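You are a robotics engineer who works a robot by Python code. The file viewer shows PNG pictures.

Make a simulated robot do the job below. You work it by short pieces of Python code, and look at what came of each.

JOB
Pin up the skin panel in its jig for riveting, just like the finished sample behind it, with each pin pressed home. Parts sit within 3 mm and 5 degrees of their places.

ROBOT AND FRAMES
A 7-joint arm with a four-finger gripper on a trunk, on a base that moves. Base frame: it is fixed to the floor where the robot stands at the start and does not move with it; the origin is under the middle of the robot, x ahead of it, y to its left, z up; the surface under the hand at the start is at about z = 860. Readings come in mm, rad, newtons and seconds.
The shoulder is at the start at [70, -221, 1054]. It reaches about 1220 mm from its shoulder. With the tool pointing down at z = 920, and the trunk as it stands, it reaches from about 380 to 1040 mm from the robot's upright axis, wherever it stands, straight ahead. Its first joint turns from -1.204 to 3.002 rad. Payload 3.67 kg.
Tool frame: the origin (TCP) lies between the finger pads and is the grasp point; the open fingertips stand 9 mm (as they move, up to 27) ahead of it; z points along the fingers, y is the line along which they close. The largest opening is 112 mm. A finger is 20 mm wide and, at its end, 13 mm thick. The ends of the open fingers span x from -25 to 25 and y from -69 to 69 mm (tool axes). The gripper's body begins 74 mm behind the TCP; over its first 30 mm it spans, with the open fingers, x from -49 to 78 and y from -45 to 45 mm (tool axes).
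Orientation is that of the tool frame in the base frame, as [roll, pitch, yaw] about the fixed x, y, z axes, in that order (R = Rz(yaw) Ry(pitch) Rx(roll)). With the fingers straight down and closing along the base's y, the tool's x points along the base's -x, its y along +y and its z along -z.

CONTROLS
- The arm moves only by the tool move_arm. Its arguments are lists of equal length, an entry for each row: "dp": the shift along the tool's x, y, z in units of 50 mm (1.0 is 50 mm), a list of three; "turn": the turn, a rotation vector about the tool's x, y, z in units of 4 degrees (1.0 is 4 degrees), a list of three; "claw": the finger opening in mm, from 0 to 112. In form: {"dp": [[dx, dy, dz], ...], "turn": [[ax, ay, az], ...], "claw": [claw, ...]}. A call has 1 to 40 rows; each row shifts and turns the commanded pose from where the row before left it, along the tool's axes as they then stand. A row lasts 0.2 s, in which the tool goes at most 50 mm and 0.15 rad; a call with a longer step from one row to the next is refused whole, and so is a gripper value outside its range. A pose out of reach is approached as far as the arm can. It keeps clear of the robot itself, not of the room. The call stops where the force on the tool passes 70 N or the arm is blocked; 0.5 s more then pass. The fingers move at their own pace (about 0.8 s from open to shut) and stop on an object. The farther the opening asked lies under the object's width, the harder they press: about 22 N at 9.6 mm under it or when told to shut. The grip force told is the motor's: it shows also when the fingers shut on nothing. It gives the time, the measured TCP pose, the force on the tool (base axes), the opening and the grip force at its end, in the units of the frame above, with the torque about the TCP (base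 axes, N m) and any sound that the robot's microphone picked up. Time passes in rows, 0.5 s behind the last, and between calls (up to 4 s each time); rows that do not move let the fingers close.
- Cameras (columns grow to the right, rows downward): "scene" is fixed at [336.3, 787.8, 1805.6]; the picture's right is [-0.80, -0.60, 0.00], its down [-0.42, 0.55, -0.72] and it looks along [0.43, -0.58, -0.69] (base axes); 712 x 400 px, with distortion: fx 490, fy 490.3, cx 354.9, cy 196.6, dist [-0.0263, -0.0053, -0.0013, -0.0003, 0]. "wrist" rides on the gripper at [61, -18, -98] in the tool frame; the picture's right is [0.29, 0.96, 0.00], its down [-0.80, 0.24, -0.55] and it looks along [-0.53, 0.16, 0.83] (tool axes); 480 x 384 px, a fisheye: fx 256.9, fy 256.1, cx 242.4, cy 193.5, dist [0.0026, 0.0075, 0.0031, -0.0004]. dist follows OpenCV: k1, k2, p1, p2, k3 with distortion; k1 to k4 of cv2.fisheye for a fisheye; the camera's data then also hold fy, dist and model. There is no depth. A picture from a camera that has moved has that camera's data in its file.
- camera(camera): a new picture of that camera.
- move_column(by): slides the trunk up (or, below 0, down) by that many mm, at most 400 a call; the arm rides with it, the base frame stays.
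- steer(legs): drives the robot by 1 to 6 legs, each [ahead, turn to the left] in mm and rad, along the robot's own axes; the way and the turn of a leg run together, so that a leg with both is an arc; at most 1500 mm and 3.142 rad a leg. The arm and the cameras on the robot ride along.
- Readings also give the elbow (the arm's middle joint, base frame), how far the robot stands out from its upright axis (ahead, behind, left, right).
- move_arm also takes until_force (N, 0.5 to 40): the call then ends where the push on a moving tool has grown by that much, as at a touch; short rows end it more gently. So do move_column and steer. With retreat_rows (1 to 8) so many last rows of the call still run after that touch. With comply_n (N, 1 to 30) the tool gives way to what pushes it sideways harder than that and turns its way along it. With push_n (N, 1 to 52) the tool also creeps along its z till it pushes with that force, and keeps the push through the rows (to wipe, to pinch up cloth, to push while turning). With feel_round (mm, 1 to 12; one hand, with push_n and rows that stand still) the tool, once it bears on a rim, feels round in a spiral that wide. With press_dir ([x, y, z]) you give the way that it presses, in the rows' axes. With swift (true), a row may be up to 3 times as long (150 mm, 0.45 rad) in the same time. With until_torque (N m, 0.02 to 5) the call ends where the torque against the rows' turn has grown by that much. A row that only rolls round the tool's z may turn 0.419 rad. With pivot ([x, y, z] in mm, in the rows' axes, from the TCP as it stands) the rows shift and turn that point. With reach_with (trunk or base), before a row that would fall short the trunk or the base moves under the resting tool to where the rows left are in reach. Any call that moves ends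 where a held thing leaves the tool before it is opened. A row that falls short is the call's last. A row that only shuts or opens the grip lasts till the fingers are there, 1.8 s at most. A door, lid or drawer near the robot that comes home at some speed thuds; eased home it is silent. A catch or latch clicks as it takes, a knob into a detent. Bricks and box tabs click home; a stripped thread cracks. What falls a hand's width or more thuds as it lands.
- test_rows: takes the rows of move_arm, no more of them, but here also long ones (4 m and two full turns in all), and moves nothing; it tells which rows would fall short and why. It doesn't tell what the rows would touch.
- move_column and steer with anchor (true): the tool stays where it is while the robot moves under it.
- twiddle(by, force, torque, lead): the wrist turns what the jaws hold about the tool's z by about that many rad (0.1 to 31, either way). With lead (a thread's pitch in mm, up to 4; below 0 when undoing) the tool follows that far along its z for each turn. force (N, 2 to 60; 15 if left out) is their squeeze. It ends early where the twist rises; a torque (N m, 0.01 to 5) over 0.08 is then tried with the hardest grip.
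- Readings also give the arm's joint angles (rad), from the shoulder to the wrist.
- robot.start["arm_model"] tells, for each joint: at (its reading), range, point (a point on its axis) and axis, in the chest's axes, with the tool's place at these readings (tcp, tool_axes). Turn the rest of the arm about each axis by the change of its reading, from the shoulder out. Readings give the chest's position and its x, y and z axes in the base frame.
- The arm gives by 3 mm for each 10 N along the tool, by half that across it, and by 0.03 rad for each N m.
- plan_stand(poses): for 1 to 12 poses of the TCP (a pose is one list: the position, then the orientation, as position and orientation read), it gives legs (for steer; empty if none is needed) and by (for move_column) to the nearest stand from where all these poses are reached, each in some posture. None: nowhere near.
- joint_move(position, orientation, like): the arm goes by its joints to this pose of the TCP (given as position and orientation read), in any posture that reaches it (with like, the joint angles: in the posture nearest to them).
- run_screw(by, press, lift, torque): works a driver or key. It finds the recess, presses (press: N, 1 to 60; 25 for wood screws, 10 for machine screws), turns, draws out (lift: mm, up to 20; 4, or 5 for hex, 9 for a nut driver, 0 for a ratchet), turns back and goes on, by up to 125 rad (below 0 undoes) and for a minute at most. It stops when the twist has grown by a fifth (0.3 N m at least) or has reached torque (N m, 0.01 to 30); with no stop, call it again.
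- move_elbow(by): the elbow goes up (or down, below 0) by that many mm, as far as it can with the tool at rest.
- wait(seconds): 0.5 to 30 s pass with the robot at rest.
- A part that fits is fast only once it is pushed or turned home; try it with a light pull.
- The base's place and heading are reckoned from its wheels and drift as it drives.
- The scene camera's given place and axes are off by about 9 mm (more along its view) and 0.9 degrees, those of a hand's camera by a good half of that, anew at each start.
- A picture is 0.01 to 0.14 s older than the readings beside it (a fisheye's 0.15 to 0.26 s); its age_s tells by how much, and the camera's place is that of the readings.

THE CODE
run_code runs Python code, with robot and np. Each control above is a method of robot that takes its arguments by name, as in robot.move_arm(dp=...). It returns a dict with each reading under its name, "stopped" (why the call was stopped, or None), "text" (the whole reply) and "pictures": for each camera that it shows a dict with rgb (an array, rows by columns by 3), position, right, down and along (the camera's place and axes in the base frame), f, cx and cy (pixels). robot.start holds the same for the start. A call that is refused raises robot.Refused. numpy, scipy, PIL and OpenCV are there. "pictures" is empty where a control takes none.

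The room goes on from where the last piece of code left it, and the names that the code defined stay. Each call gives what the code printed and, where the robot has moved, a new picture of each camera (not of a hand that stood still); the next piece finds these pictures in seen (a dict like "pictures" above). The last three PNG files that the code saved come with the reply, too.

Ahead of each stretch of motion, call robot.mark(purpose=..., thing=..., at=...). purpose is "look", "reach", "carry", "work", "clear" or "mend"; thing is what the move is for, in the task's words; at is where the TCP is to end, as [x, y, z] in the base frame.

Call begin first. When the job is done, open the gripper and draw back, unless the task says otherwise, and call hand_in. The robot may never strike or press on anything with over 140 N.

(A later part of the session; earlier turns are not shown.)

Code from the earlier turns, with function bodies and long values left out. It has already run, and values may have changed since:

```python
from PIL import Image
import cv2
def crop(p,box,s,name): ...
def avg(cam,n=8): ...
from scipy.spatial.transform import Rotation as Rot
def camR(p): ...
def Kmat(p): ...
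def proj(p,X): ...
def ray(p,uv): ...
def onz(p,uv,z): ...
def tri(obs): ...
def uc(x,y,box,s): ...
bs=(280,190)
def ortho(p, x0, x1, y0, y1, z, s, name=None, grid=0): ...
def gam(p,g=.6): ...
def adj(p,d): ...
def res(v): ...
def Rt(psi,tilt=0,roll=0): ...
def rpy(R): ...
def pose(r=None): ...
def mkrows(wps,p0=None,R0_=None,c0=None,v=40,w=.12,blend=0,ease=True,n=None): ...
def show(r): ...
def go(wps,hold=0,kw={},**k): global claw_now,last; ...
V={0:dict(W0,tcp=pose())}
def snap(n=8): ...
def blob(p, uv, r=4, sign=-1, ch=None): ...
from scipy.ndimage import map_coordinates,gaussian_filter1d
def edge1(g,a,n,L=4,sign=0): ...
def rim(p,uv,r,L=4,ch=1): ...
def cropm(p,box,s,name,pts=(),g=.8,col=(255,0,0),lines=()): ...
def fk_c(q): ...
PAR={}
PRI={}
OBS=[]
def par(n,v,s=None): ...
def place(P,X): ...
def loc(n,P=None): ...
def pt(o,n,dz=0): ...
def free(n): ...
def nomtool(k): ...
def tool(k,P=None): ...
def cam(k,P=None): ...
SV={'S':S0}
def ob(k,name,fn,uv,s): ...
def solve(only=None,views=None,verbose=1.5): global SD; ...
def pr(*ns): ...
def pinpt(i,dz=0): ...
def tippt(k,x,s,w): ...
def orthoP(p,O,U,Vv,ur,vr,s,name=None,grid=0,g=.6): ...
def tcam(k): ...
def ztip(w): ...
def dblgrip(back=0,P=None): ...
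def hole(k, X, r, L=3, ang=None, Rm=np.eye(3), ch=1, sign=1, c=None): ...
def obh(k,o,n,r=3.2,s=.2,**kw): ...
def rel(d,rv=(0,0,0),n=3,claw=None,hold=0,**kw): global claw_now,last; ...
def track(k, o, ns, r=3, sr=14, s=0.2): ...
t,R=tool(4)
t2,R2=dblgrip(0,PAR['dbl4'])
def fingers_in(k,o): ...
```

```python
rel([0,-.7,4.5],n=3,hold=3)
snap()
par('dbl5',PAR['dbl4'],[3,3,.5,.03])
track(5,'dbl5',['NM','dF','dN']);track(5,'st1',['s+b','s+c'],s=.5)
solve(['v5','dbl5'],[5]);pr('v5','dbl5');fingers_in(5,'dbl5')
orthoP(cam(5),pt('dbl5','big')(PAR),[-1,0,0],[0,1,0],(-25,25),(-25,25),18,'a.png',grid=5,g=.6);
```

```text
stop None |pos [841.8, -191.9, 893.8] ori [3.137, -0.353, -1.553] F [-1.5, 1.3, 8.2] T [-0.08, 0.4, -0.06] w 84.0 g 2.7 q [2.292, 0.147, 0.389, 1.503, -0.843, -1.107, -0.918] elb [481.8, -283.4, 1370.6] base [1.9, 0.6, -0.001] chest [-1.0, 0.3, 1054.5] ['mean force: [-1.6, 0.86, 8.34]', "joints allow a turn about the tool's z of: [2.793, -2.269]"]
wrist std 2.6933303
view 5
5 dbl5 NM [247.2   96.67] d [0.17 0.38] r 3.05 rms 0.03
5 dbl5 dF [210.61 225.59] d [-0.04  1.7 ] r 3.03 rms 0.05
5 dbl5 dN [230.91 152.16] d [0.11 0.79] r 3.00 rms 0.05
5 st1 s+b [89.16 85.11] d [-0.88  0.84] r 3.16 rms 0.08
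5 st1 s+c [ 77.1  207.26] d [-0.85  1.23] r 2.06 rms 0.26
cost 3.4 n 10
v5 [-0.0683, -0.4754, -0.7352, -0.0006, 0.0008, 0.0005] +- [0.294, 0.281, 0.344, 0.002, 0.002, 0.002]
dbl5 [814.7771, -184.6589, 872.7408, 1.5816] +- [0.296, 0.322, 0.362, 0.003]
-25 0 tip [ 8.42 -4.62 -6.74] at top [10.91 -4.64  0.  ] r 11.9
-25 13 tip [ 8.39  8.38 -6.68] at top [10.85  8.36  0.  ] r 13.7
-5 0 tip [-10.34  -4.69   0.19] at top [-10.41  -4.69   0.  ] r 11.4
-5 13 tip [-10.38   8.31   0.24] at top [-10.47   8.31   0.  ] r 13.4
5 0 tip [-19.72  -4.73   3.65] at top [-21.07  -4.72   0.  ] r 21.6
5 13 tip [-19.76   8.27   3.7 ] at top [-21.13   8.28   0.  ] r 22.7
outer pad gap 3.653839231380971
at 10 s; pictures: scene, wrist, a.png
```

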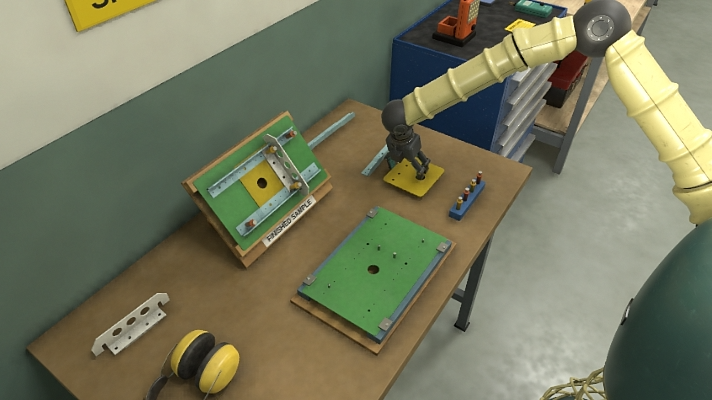

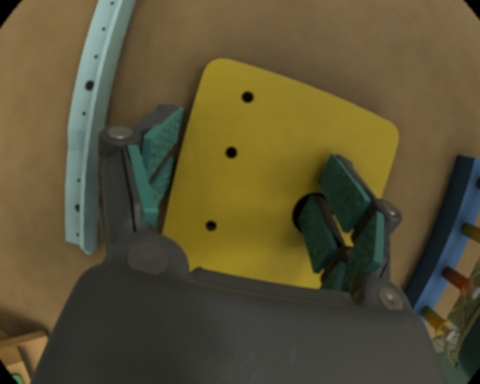

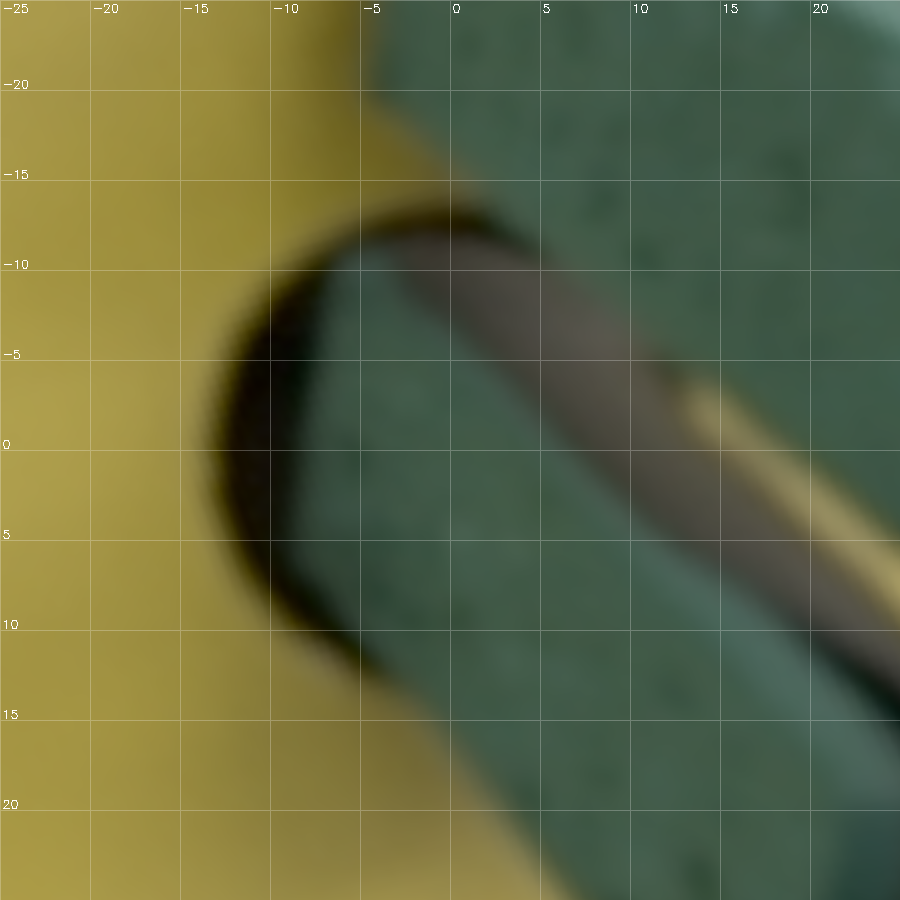

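```python
last=robot.move_arm(dp=[[0,0,-2/50],[0,0,-1.5/50],[0,0,-1/50],[0,0,0],[0,0,0],[0,0,0]],turn=[[0,0,0]]*6,claw=[77,72,66,62,62,62]);claw_now=62.;show(last)
snap()
par('dbl6',PAR['dbl5'],[3,3,1,.03])
track(6,'dbl6',['NM','dF','dN']);track(6,'st1',['s+b','s+c'],s=.5)
solve(['v6','dbl6'],[6]);pr('v6','dbl6');fingers_in(6,'dbl6')
cropm(V[6],(130,90,400,300),5,'a.png',g=.6)
```

```text
stop None |pos [842.4, -191.3, 895.7] ori [3.135, -0.35, -1.557] F [1.5, -0.3, 4.4] T [0.01, 0.34, 0.0] w 75.6 g 20.1 q [2.295, 0.148, 0.391, 1.501, -0.84, -1.11, -0.92] elb [479.8, -285.7, 1373.9] base [1.9, 0.6, -0.001] chest [-0.6, 0.1, 1054.5] ['mean force: [1.13, -0.31, 3.79]', "joints allow a turn about the tool's z of: [2.793, -2.269]"]
wrist std 5.080086
view 6
6 dbl6 NM [247.99  97.43] d [-0.13  1.13] r 3.01 rms 0.04
6 dbl6 dF [211.68 224.2 ] d [-0.66  1.16] r 3.01 rms 0.05
6 dbl6 dN [231.85 151.98] d [-0.35  0.97] r 2.95 rms 0.02
6 st1 s+b [91.27 84.77] d [-0.42 -0.02] r 3.10 rms 0.07
6 st1 s+c [ 79.24 206.01] d [-0.71  0.35] r 2.30 rms 0.22
cost 0.9 n 10
v6 [-0.1811, -0.1085, -0.2291, -0.0004, 0.0005, -0.0003] +- [0.301, 0.282, 0.391, 0.002, 0.002, 0.002]
dbl6 [814.7194, -183.9833, 872.8283, 1.5775] +- [0.301, 0.324, 0.467, 0.003]
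-25 0 tip [ 7.76 -9.38 -6.45] at top [10.12 -9.41  0.  ] r 13.8
-25 13 tip [ 7.7   3.62 -6.38] at top [10.04  3.59  0.  ] r 10.7
-5 0 tip [-11.02  -9.5    0.42] at top [-11.18  -9.5    0.  ] r 14.7
-5 13 tip [-11.08   3.5    0.5 ] at top [-11.26   3.5    0.  ] r 11.8
5 0 tip [-20.41  -9.56   3.86] at top [-21.83  -9.55   0.  ] r 23.8
5 13 tip [-20.47   3.44   3.94] at top [-21.91   3.45   0.  ] r 22.2
outer pad gap 0.0391139351155374
at 11 s; pictures: scene, wrist, a.png
```

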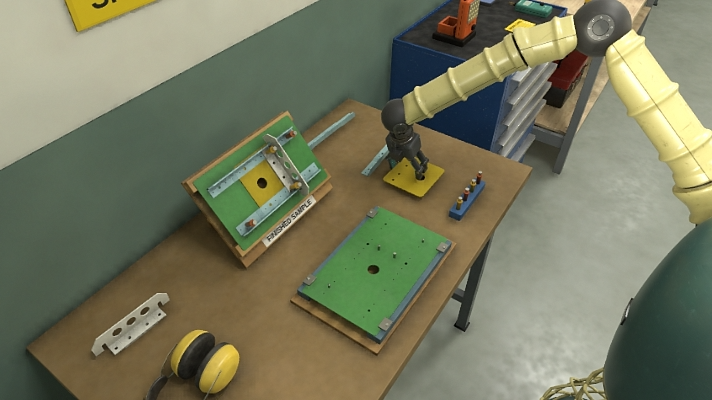

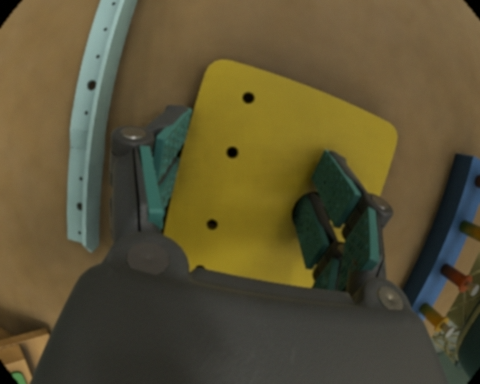

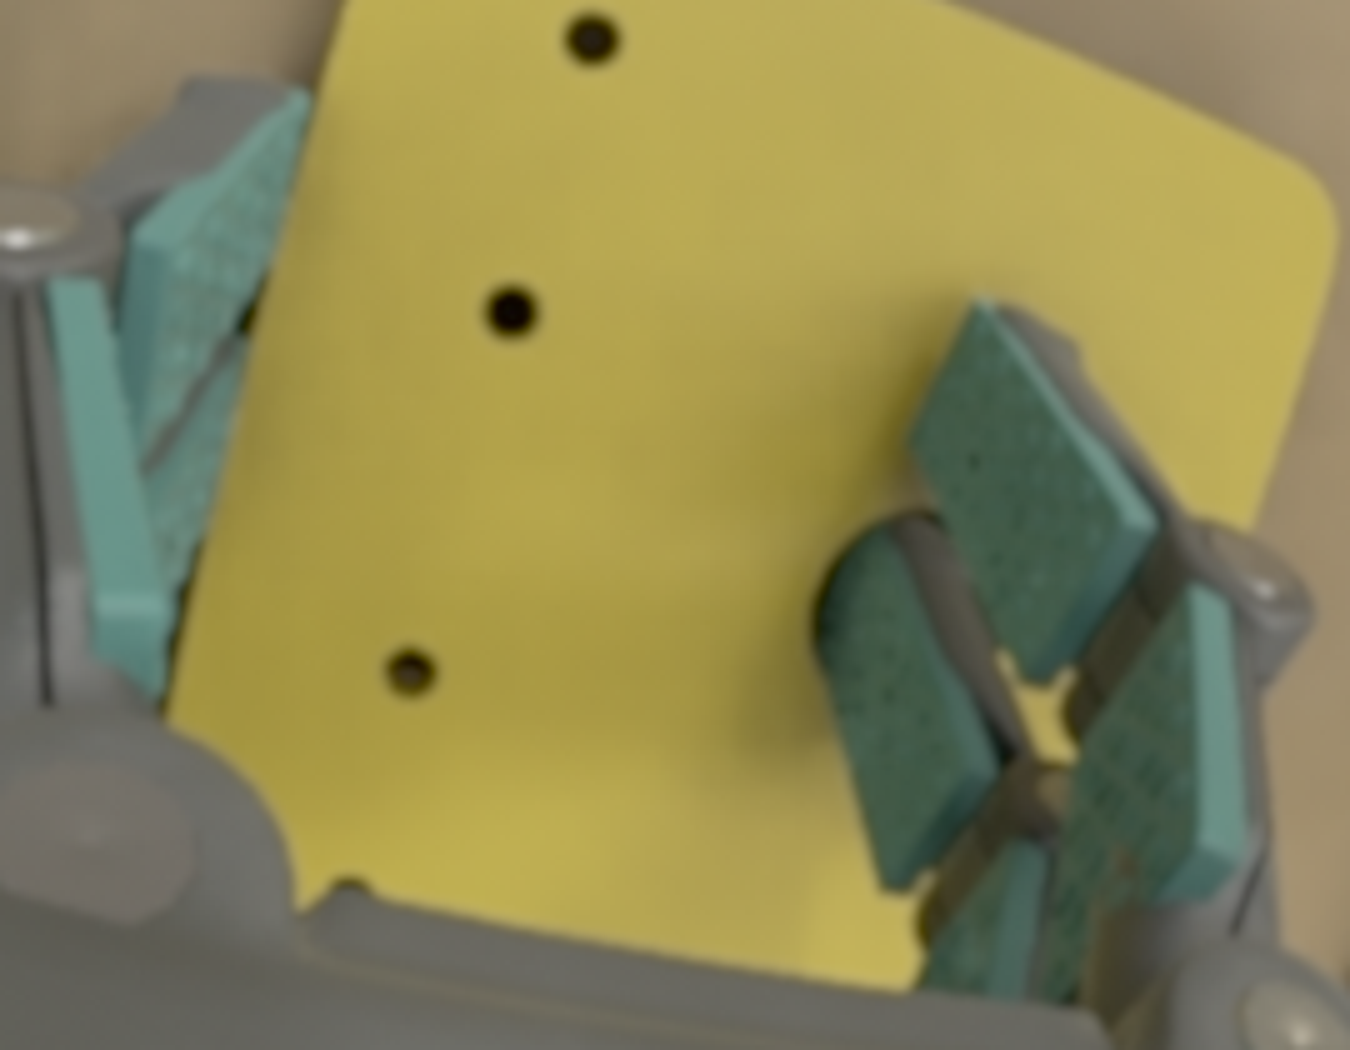

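```python
def T4(t,R): M=np.eye(4);M[:3,:3]=R;M[:3,3]=t;return M
def P2T(P): return T4(P[:3],(place(P,np.eye(3))-P[:3]).T)
def T2P(M):
    yaw=np.arctan2(-M[0,1],M[1,1]);rv=Rot.from_matrix(Rot.from_euler('z',-yaw).as_matrix()@M[:3,:3]).as_rotvec();return np.r_[M[:3,3],yaw+rv[2],rv[:2]]
G=np.linalg.inv(T4(*tool(6)))@P2T(PAR['dbl6'])
def tcp_for(P,G): M=P2T(np.array(P,float))@np.linalg.inv(G);return M[:3,3],M[:3,:3]
robot.mark(purpose='carry',thing='yellow doubler plate',at=tcp_for(PAR['jig']+[0,0,11,0],G)[0].tolist())
t,R=pose();go([(t+[0,0,40],R)],v=12)
snap()
def held(k,o,G,s=[3,3,3,.05,.05,.05]): par(o,T2P(T4(*tool(k))@G),s)
held(7,'h7',G);track(7,'h7',['NM','dF','dN'])
```

```text
stop None |pos [841.4, -191.0, 934.0] ori [-3.137, -0.351, -1.56] F [0.5, -0.7, -1.8] T [0.0, -0.04, 0.0] w 75.6 g 19.9 q [2.342, 0.152, 0.396, 1.501, -0.822, -1.141, -0.939] elb [463.8, -284.0, 1388.8] base [1.9, 0.6, -0.001] chest [-0.5, 0.1, 1054.5] ["joints allow a turn about the tool's z of: [2.618, -2.269]"]
wrist std 3.1384597
view 7
7 h7 NM [248.2   97.38] d [0.2  0.03] r 3.29 rms 0.04
7 h7 dF [211.93 223.78] d [ 0.24 -0.35] r 2.98 rms 0.14
7 h7 dN [231.95 151.91] d [ 0.12 -0.22] r 3.04 rms 0.03
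at 13 s; pictures: scene, wrist
```

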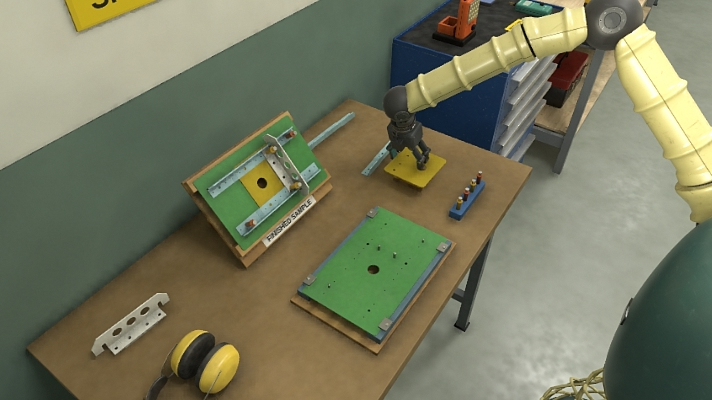

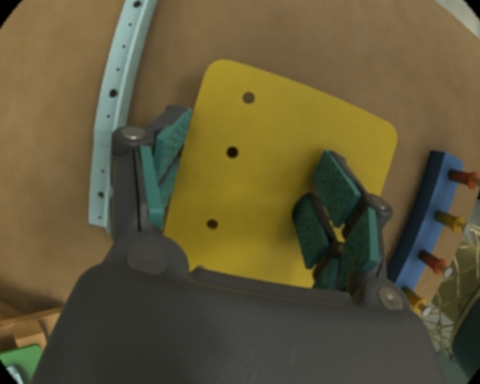

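```python
def camat(t,R):
    q=cam('T');C=R@camR(q);q=dict(q,position=t+R@q['position']);q['right'],q['down'],q['along']=C.T;return q
ims=[]
for P in ([790,-20,950,.7],[770,10,950,.4],[760,20,945,.2],[709.6,161.5,918,.018]):
    c=camat(*tcp_for(P,G));im=cv2.resize(V[7]['rgb'],None,fx=1.5,fy=1.5)
    for n in('FR','FM','NM','NL','NR','FL','dF','dN','big'):
        u=tuple(int(a*1.5) for a in proj(c,pt('jig',n)(PAR)));cv2.circle(im,u,3,(255,0,0),-1);cv2.putText(im,n,u,0,.5,(255,255,255))
    ims.append(im)
Image.fromarray(np.vstack([np.hstack(ims[:2]),np.hstack(ims[2:])])).save('a.png')
```

```text
at 13 s; pictures: a.png
```

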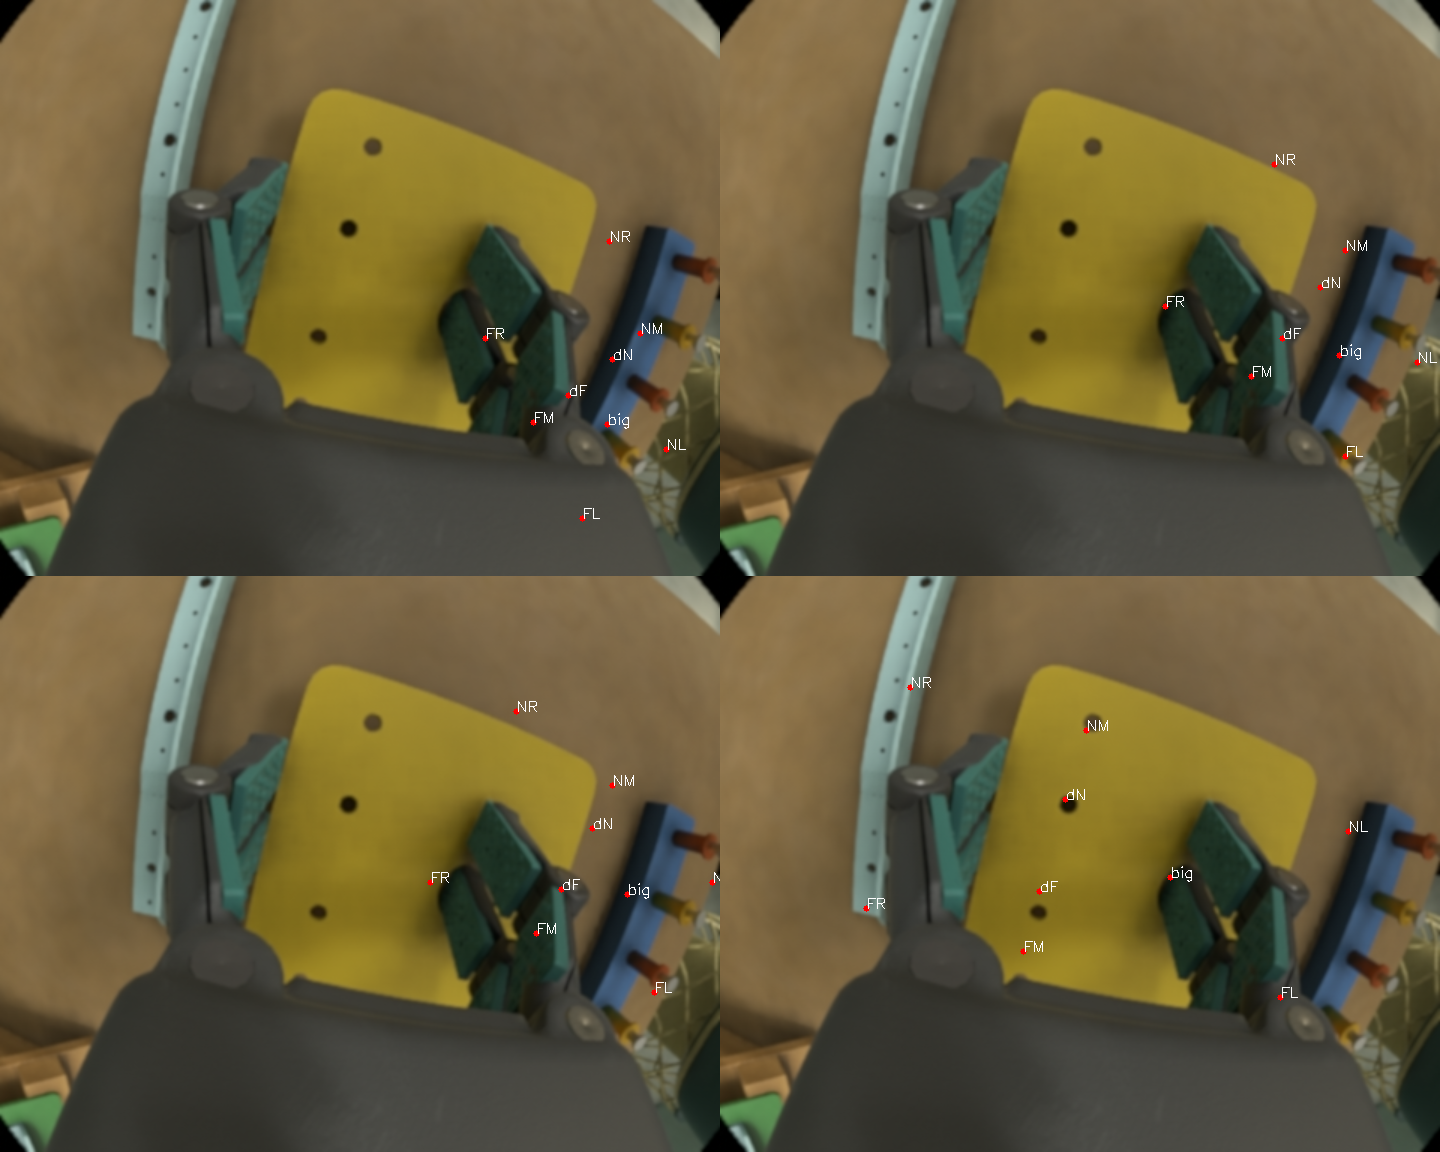

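```python
go([tcp_for([805,-140,942,1.35],G),tcp_for([768,0,948,.38],G)],v=35,w=.11,blend=1.2)
snap()
JN=('FR','FM','NM','NL','NR','FL','dF','dN','big')
cropm(V[8],(330,60,480,320),5,'a.png',[proj(cam(8),pt('jig',n)(PAR)) for n in JN])
SV['S8']=avg('scene',4);crop(gam(SV['S8'],.8),(350,120,500,230),8,'b.png')
```

```text
stop None |pos [771.5, -29.4, 971.3] ori [3.13, -0.35, -2.75] F [-0.1, 1.1, -1.5] T [-0.05, -0.03, -0.01] w 75.6 g 20.0 q [2.374, -0.054, 0.379, 1.4, -0.23, -1.365, 0.052] elb [454.7, -179.0, 1402.8] base [1.9, 0.6, -0.001] chest [-0.4, 0.3, 1054.4] ["joints allow a turn about the tool's z of: [1.047, -3.665]"]
wrist std 4.4697585
view 8
scene std 0.6190482
at 16 s; pictures: scene, wrist, a.png, b.png
```

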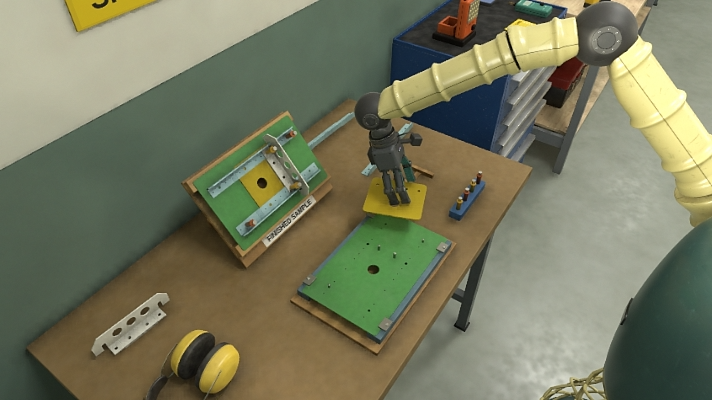

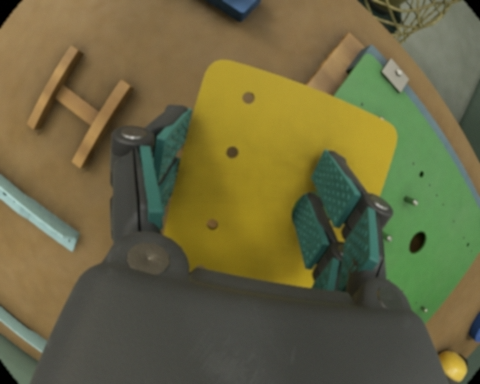

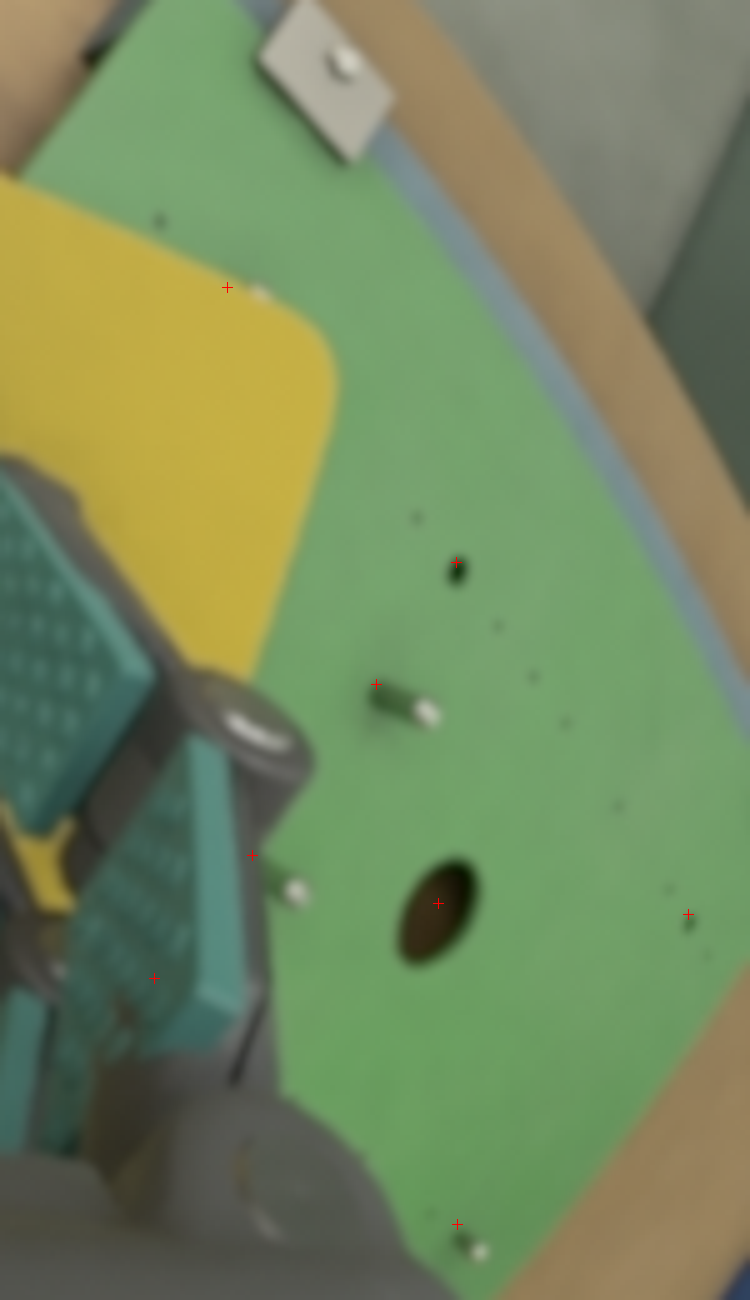

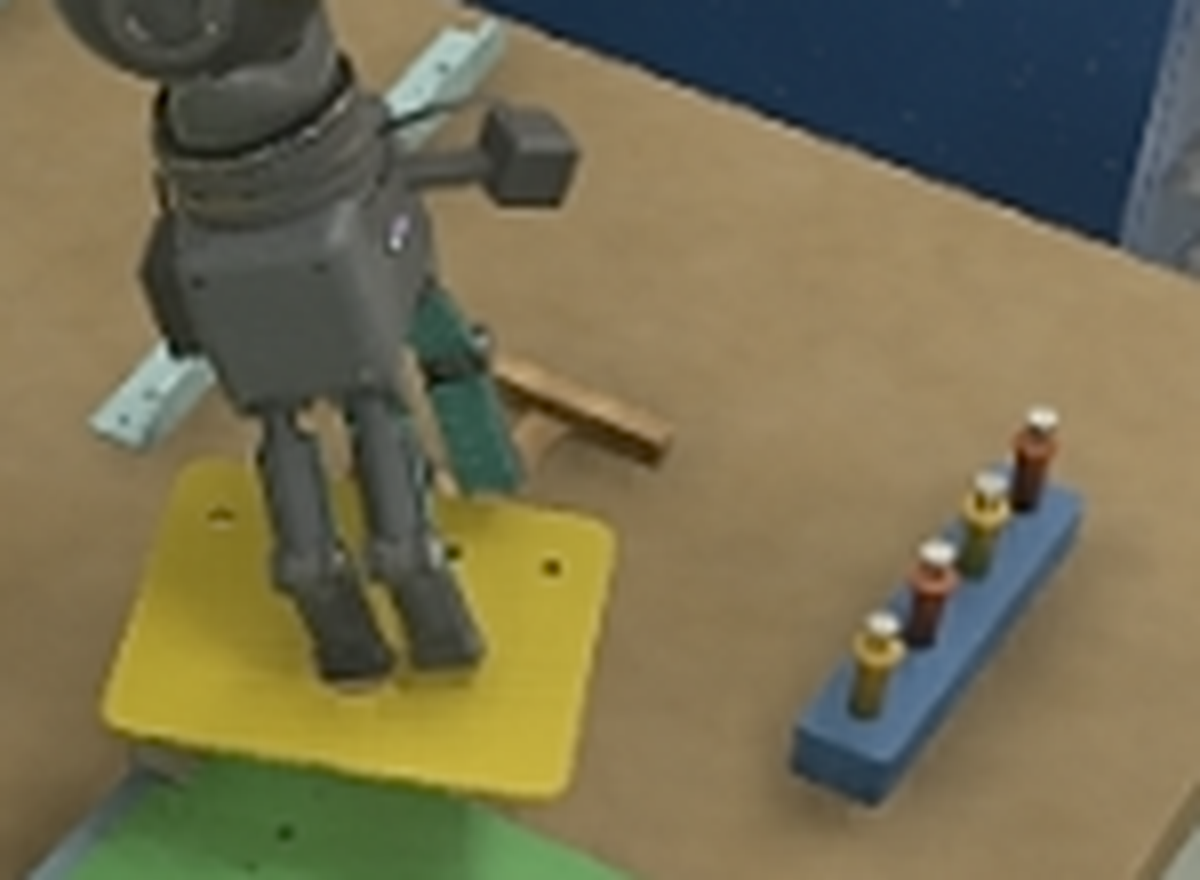

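```python
b8=(330,60)
def injig(c,uv,dz=0,o='jig'): return (onz(c,uv,PAR[o][2]+dz)-PAR[o][:3])@Rot.from_euler('z',PAR[o][3]).as_matrix()
ob(8,'jNM',pt('jig','NM'),blob(V[8],uc(457,570,b8,5),5),.3);ob(8,'jNL',pt('jig','NL'),blob(V[8],uc(689,923,b8,5),4),.4)
u,r,e=hole(8,onz(cam(8),uc(438,911,b8,5),PAR['jig'][2]),13.5);print(u,r,e);ob(8,'jbig',pt('jig','big'),u,.25)
ob(8,'jtdN',pt('jig','dN','dh'),uc(430,713,b8,5),.6);ob(8,'jtdF',pt('jig','dF','dh'),uc(298,892,b8,5),.6);ob(8,'jtFL',pt('jig','FL','dh2'),uc(481,1252,b8,5),.6)
ob('S','jtFL',pt('jig','FL','dh2'),uc(296,570,bs,6),.6)
X=pt('st1','s+c')(PAR);print(proj(cam(8),X),proj(cam(8),pt('st1','s+b')(PAR)))
GV=['S','T',0,1,2,3,8];GP=['sc','wc','wf','sf','dim','jig','dbl','st1','tip0','tip1','fx','dh','dh2','rack','rs','v0','v1','v2','v3','v8']
ob(8,'dummy',pt('jig','big'),u,100);PRI['v8'][1][:3]=.7
solve(GP,GV);pr('wc','dim','jig','dbl','dh','dh2','v8')
for q in ((160,222),(417,517),(497,626),(533,677),(566,723),(619,805),(670,889),(707,956),(430,1214)): print(injig(cam(8),blob(V[8],uc(*q,b8,5),3)))
# in-hand pose from the last views
par('dblH',PAR['dbl6'],[3,3,3,.03]);track(6,'dblH',['NM','dF','dN']);held(8,'h8',G,[3,3,3,.05,.01,.01]);track(8,'h8',['NM','dF','dN'],r=3.3)
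def obe(k,o,name,A,B,out,n=6,s=.3,sign=0,ch=(1,.5,-1.5),L=4):
    c=cam(k);g=c['f32']@np.array(ch,float);A=np.array(A,float);B=np.array(B,float);E=[];ds=[]
    for f in np.linspace(0,1,n):
        X=A+f*(B-A);a=proj(c,place(PAR[o],X));tn=proj(c,place(PAR[o],X+.01*(B-A)))-a;nn=np.array([-tn[1],tn[0]])/np.linalg.norm(tn)
        if nn@(proj(c,place(PAR[o],X+out))-a)<0: nn=-nn
        e,st=edge1(g,a,nn,L,sign);E.append(e);ds.append((e-a)@nn)
    print(k,o,name,np.array(ds));ob(k,o+name,lambda P:place(P[o],np.array([A,B])),E,s*np.sqrt(n/2))
def dbledges(k,o,ch=(1,0,-1)):
    obe(k,o,'e1',[-72,-50,0],[-72,50,0],[-1,0,0],sign=-1,ch=ch);obe(k,o,'e2',[-58,-65,0],[-40,-65,0],[0,-1,0],3,sign=-1,ch=ch);obe(k,o,'e3',[-58,65,0],[-25,65,0],[0,1,0],3,sign=-1,ch=ch)
dbledges(8,'h8');solve(['h8'],[8]);pr('h8')
G=np.linalg.inv(T4(*tool(8)))@P2T(PAR['h8'])
def goto(k,wps,**kw):
    t,R=tool(k);return go(wps,p0=t,R0_=R,**kw)
goto(8,[tcp_for(PAR['jig']+[3,-8,46,0],G),tcp_for(PAR['jig']+[0,0,28,0],G)],v=30,blend=.8)
snap()
cropm(V[9],(0,0,480,384),3,'a.png',[proj(cam(9),pt('jig',n)(PAR)) for n in JN])
```

```text
[417.31 242.02] 12.844613748163816 0.28123166997508015
[ 56.33 229.18] [  5.58 191.37]
cost 22.1 n 150
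wc [-1.2524, 1.7071, -7.1053, 0.0106, -0.0065, -0.0056] +- [0.382, 0.748, 1.612, 0.002, 0.002, 0.002]
dim [53.8635, 38.0451, 120.1558, 21.8993, 19.8002] +- [0.214, 0.253, 0.517, 0.104, 0.256]
jig [710.1296, 162.2867, 890.601, 0.0161] +- [0.864, 1.052, 1.836, 0.003]
dbl [816.0232, -185.7148, 871.4067, 1.5855] +- [0.5, 0.599, 1.738, 0.003]
dh [15.9632] +- [0.617]
dh2 [9.8072] +- [0.917]
v8 [-0.4221, -0.487, -0.3164, 0.0013, 0.0007, -0.0007] +- [0.575, 0.584, 0.628, 0.002, 0.002, 0.002]
[ -53.63 -139.69    0.  ]
[-53.69 -55.71   0.  ]
[-53.74 -18.71   0.  ]
[-53.7    0.35   0.  ]
[-53.75  19.31   0.  ]
[-53.56  56.31   0.  ]
[-53.58 100.14   0.  ]
[-53.5  140.27   0.  ]
[ 54.55 101.31   0.  ]
6 dblH NM [247.99  97.43] d [ 0.03 -0.07] r 2.99 rms 0.04
6 dblH dF [211.68 224.2 ] d [ 0.05 -0.37] r 2.99 rms 0.05
6 dblH dN [231.85 151.98] d [ 0.08 -0.44] r 2.94 rms 0.02
8 h8 NM [248.14  97.36] d [ 0.18 -0.13] r 3.30 rms 0.06
8 h8 dF [211.97 224.19] d [ 0.34 -0.38] r 3.39 rms 0.06
8 h8 dN [231.82 151.92] d [ 0.05 -0.5 ] r 3.17 rms 0.04
8 h8 e1 [-0.34 -0.31 -0.01 -0.34 -0.35 -0.33]
8 h8 e2 [-0.28 -0.28  0.15]
8 h8 e3 [-0.83 -0.91 -0.87]
cost 3.0 n 32
h8 [767.8066, -1.0488, 948.2819, 0.3843, -0.0005, -0.0059] +- [0.098, 0.07, 0.254, 0.002, 0.004, 0.006]
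stop None |pos [702.0, 136.6, 942.1] ori [3.129, -0.358, -3.117] F [-0.9, 0.2, -1.5] T [-0.04, -0.01, 0.02] w 75.5 g 19.4 q [2.396, -0.234, 0.445, 1.438, 0.037, -1.255, 0.464] elb [435.0, -84.2, 1401.8] base [1.9, 0.6, -0.001] chest [-0.5, 0.4, 1054.4] ["joints allow a turn about the tool's z of: [0.175, -4.189]"]
wrist std 3.900311
view 9
at 18 s; pictures: scene, wrist, a.png
```

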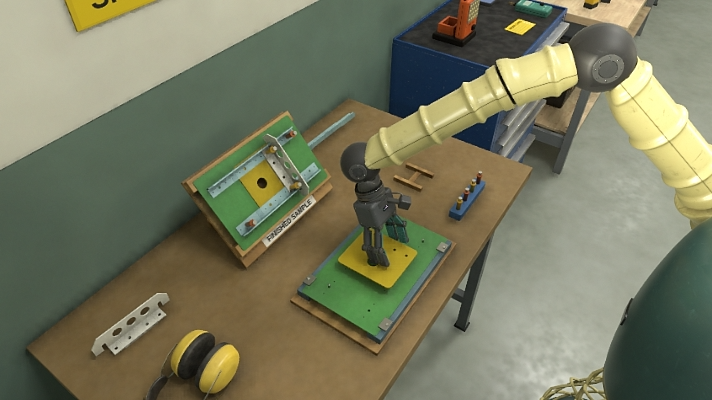

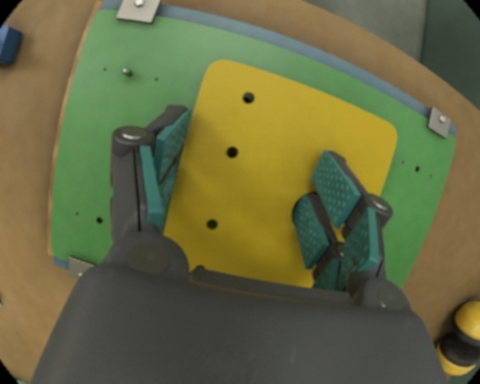

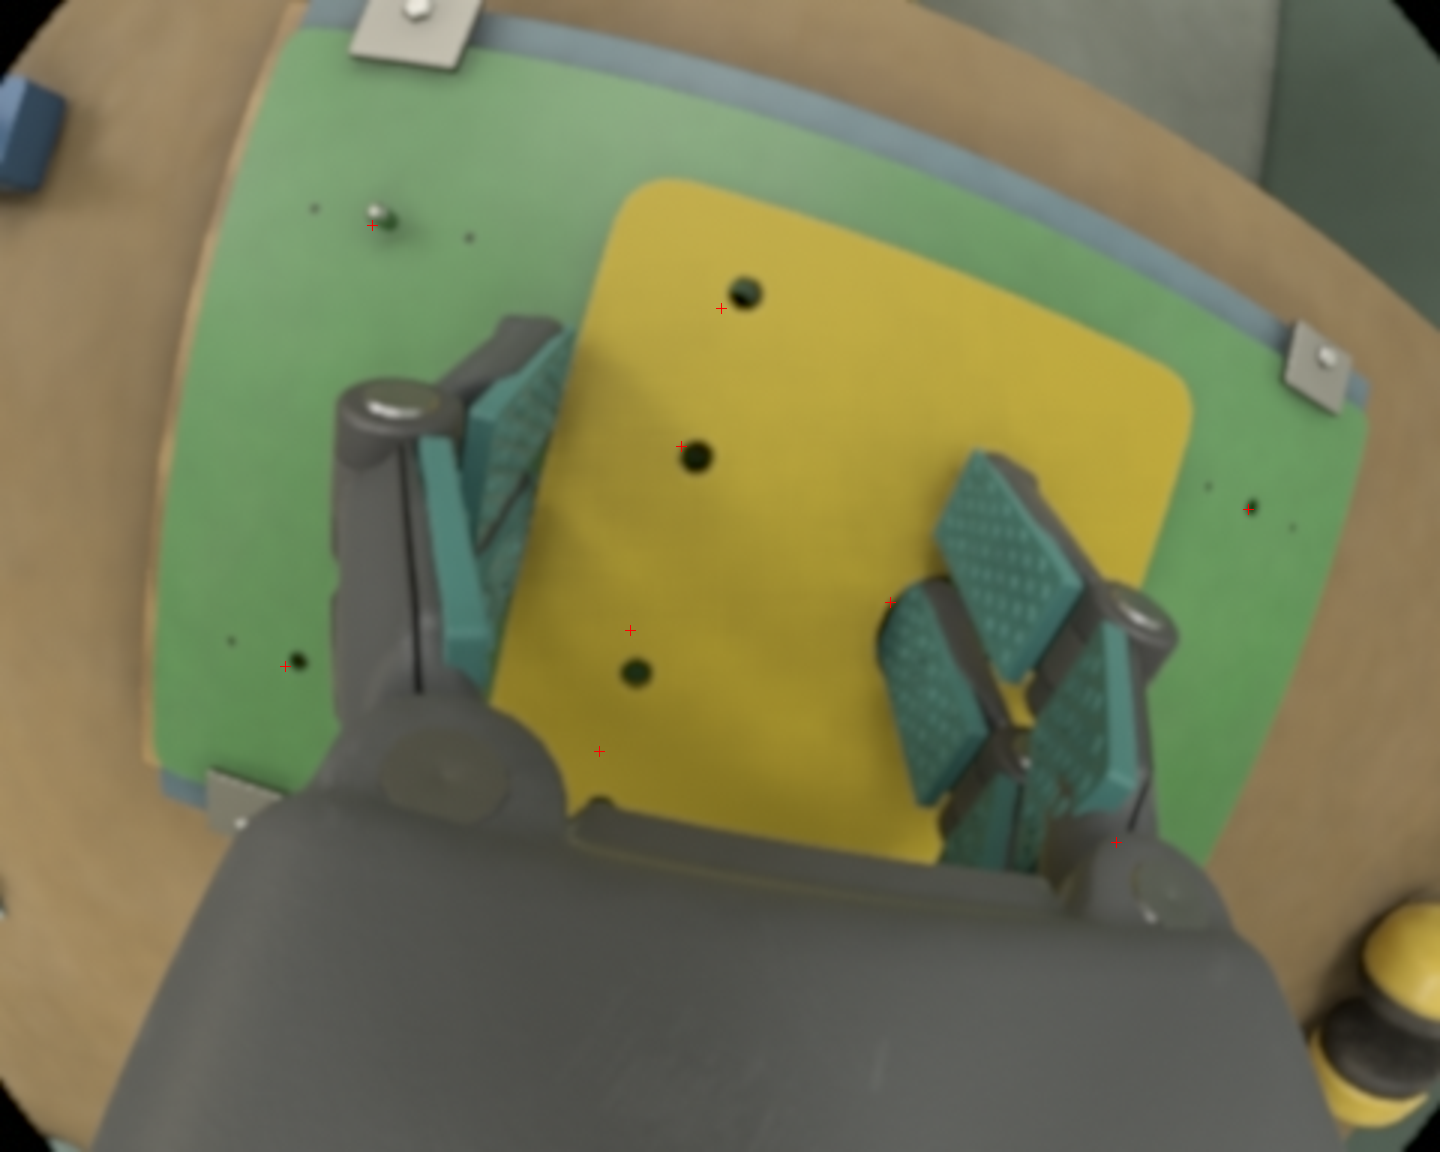

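```python
par('dim',[54,38,120,22,20],.05)
def dot(o,u,v,z=0): return lambda P:place(P[o],[u,v,z])
def obd(k,o,u,v,uv=None,z=0,s=.25,r=4,sh=(0,0)):
    p=proj(cam(k),dot(o,u,v,z)(PAR));q=blob(V[k],p+sh if uv is None else uv,r);print(k,o,u,v,q,'d',q-p);ob(k,'%s_%d_%d'%(o,u,v),dot(o,u,v,z),q,s);PRI['v%d'%k][1][:3]=.7
z3=(0,0)
for u,v,q in((-54,-140,(314,208)),(-54,-100,(469,237)),(54,-140,(231,640)),(-54,100,(1208,486)),(-54,140,(1293,527))): obd(9,'jig',u,v,uc(*q,z3,3),r=3)
obd(9,'jig',54,-120,uc(298,661,z3,3),r=6,s=.3);obd(9,'jig',-54,120,uc(1252,507,z3,3),r=5,s=.3)
for u,v in((-54,-140),(-54,-56),(-54,-19),(-54,0),(-54,19),(-54,56),(-54,100),(-54,140)): obd(8,'jig',u,v,r=3,s=.3)
GV.append(9);GP+=['v9','h8'];solve(GP,GV);pr('wc','wf','jig','dbl','dh','dh2','v8','v9','h8','tip0','tip1','fx')
G=np.linalg.inv(T4(*tool(8)))@P2T(PAR['h8'])
def relpose(k,G,o='jig'): return T2P(np.linalg.inv(P2T(PAR[o]))@T4(*tool(k))@G)
print(np.round(relpose(9,G),4).tolist())
print([ (place(relpose(9,G),loc(n))-loc(n)) for n in('dN','dF')])
```

```text
9 jig -54 -140 [104.42  69.04] d [ 5.14 -1.05]
9 jig -54 -100 [156.01  78.83] d [ 5.28 -0.81]
9 jig 54 -140 [ 76.68 213.23] d [ 3.98 -1.42]
9 jig -54 100 [402.36 161.71] d [ 1.98 -0.44]
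9 jig -54 140 [430.42 175.41] d [ 1.47 -0.41]
9 jig 54 -120 [ 98.97 219.96] d [ 4.07 -1.77]
9 jig -54 120 [416.91 168.64] d [ 1.39 -0.62]
8 jig -54 -140 [361.52 103.91] d [0.02 0.54]
8 jig -54 -56 [412.92 163.11] d [-0.01  0.42]
8 jig -54 -19 [429.15 184.76] d [-0.    0.35]
8 jig -54 0 [436.24 194.88] d [-0.01  0.39]
8 jig -54 19 [442.63 204.2 ] d [-0.01  0.32]
8 jig -54 56 [453.21 220.76] d [-0.1   0.41]
8 jig -54 100 [463.43 237.46] d [-0.13  0.3 ]
8 jig -54 140 [470.97 250.6 ] d [-0.13  0.35]
cost 32.7 n 198
wc [-1.1931, 2.5588, -8.2045, 0.0119, -0.007, -0.0062] +- [0.294, 0.632, 1.395, 0.002, 0.002, 0.002]
wf [0.0014] +- [0.002]
jig [709.8725, 163.4907, 890.5957, 0.0151] +- [0.626, 0.5, 1.388, 0.002]
dbl [816.0621, -185.1351, 871.7599, 1.5861] +- [0.425, 0.543, 1.435, 0.002]
dh [15.9552] +- [0.579]
dh2 [9.783] +- [0.896]
v8 [-0.8066, -0.1359, -0.2661, 0.0017, 0.0011, -0.0008] +- [0.473, 0.459, 0.544, 0.002, 0.002, 0.001]
v9 [0.7392, -1.511, 0.3361, 0.0011, 0.0, 0.0002] +- [0.519, 0.455, 0.501, 0.002, 0.002, 0.001]
h8 [767.857, -0.548, 949.1158, 0.3856, 0.0003, -0.0012] +- [0.534, 0.52, 1.418, 0.003, 0.004, 0.007]
tip0 [9.5411] +- [1.056]
tip1 [18.1256] +- [1.135]
fx [24.5529, 4.9408, -0.4921] +- [0.28, 0.22, 0.446]
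[1.5155, -0.9991, 28.9369, 0.0017, 0.0015, 0.0083]
[array([ 1.58, -1.04, 29.06]), array([ 1.58, -0.96, 28.7 ])]
at 18 s; pictures: none, as the robot has not moved
```

```python
from scipy.ndimage import gaussian_filter
def locate(k,pts,o='jig',sr=10,quiet=True,only=None):
    c=cam(k);g=c['f32'][...,1];D=gaussian_filter(g,1.2)-gaussian_filter(g,3.5);D=np.clip(D,-6,6)
    U=np.array([proj(c,dot(o,*p[:3])(PAR)) for p in pts]);dy,dx=np.mgrid[-sr:sr+1,-sr:sr+1]
    sc=sum(map_coordinates(D,[u[1]+dy,u[0]+dx],order=1) for u in U);i=np.argmin(sc);sh=np.array([dx.flat[i],dy.flat[i]])
    ey,ex=np.mgrid[-3:4,-3:4]
    for p,u in zip(pts,U):
        j=np.argmin(map_coordinates(gaussian_filter(g,1.2)-gaussian_filter(g,3.5),[u[1]+sh[1]+ey,u[0]+sh[0]+ex],order=1))
        q=blob(V[k],u+sh+[ex.flat[j],ey.flat[j]],p[3] if len(p)>3 else 3)
        if not quiet: print(p,q,q-u)
        ob(k,'%s_%d_%d'%(o,p[0],p[1]),dot(o,*p[:3]),q,.3 if len(p)<4 else .45)
    PRI['v%d'%k][1][:3]=.8
    solve(only or ['v%d'%k],[k])
JD=[(-54,-140,0),(-54,-100,0),(54,-140,0),(-54,100,0),(-54,140,0),(54,-120,0,6),(-54,120,0,5)]
def jp(u,v,z,yaw=0,rx=0,ry=0): return T2P(P2T(PAR['jig'])@P2T(np.array([u,v,z,yaw,rx,ry],float)))
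goto(9,[tcp_for(jp(0,0,22),G)],n=3)
snap();locate(10,JD);pr('v10');print(np.round(relpose(10,G),4).tolist())
cropm(V[10],(190,80,270,240),7,'a.png',[proj(cam(10),pt('jig',n,'dh')(PAR)) for n in ('dN','dF')],g=.5)
```

```text
stop None |pos [701.4, 135.6, 935.4] ori [3.132, -0.351, -3.115] F [-1.3, -0.2, -1.7] T [-0.02, 0.01, 0.01] w 75.5 g 20.1 q [2.377, -0.199, 0.492, 1.454, -0.031, -1.23, 0.515] elb [445.5, -102.9, 1396.0] base [1.9, 0.6, -0.001] chest [-0.4, 0.4, 1055.0] ["joints allow a turn about the tool's z of: [0.349, -4.189]"]
wrist std 4.6258936
view 10
cost 1.6 n 14
v10 [0.1247, 1.0552, -0.3178, -0.0007, -0.0003, 0.0004] +- [0.133, 0.191, 0.178, 0.001, 0.002, 0.001]
[-0.2691, 0.5634, 21.1929, 0.002, 0.0014, -0.0016]
at 19 s; pictures: scene, wrist, a.png
```

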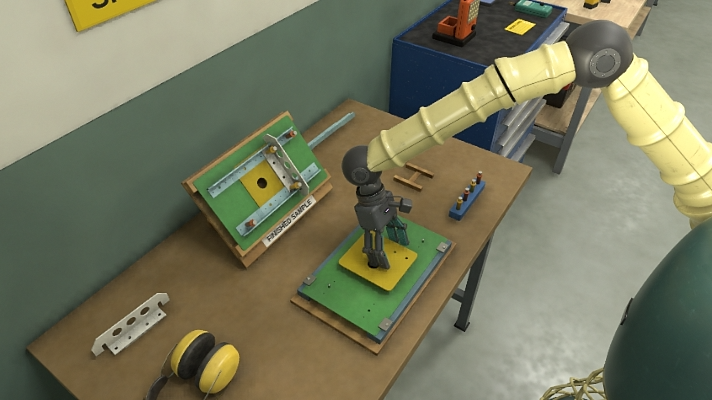

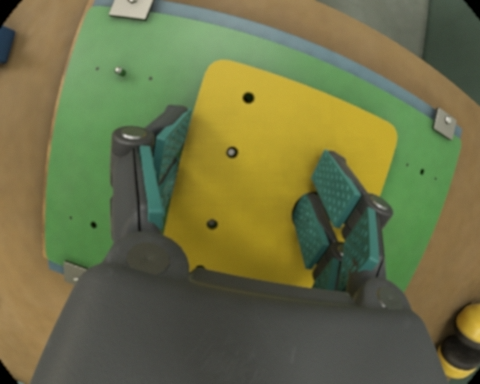

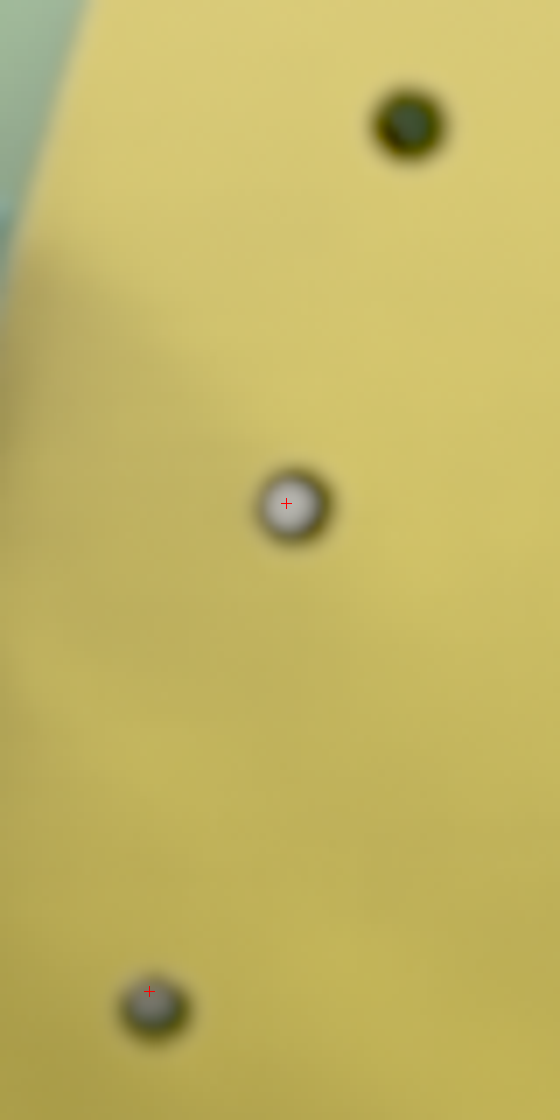

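```python
goto(10,[tcp_for(jp(0,.1,18),G),tcp_for(jp(0,.1,7.5),G)],n=8,ease=False,kw=dict(until_force=4))
snap();locate(11,JD);pr('v11');print(np.round(relpose(11,G),4).tolist())
cropm(V[11],(130,50,410,300),5,'a.png',[proj(cam(11),pt('jig',n,'dh')(PAR)) for n in ('dN','dF')],g=.6)
```

```text
stop stopped in row 8: the force on the tool changed by as much as was asked; the commanded pose now lies on the row's line, as far along as the tool got |pos [702.5, 135.2, 925.3] ori [3.132, -0.35, -3.126] F [-0.5, 0.4, -2.0] T [-0.07, 0.01, 0.03] w 75.5 g 19.4 q [2.365, -0.202, 0.487, 1.452, -0.03, -1.218, 0.518] elb [449.1, -101.3, 1394.1] base [1.9, 0.6, -0.001] chest [-0.5, 0.4, 1054.9] ["joints allow a turn about the tool's z of: [0.349, -4.189]", "stopped in row 8: the force on the tool changed by as much as was asked; the commanded pose now lies on the row's line, as far along as the tool got"]
wrist std 5.9862213
view 11
cost 1.0 n 14
v11 [0.1008, 0.7736, -0.2193, -0.0005, 0.0001, -0.0008] +- [0.118, 0.176, 0.167, 0.001, 0.002, 0.001]
[0.6013, 0.0299, 11.5509, -0.0065, -0.0001, -0.0011]
at 21 s; pictures: scene, wrist, a.png
```

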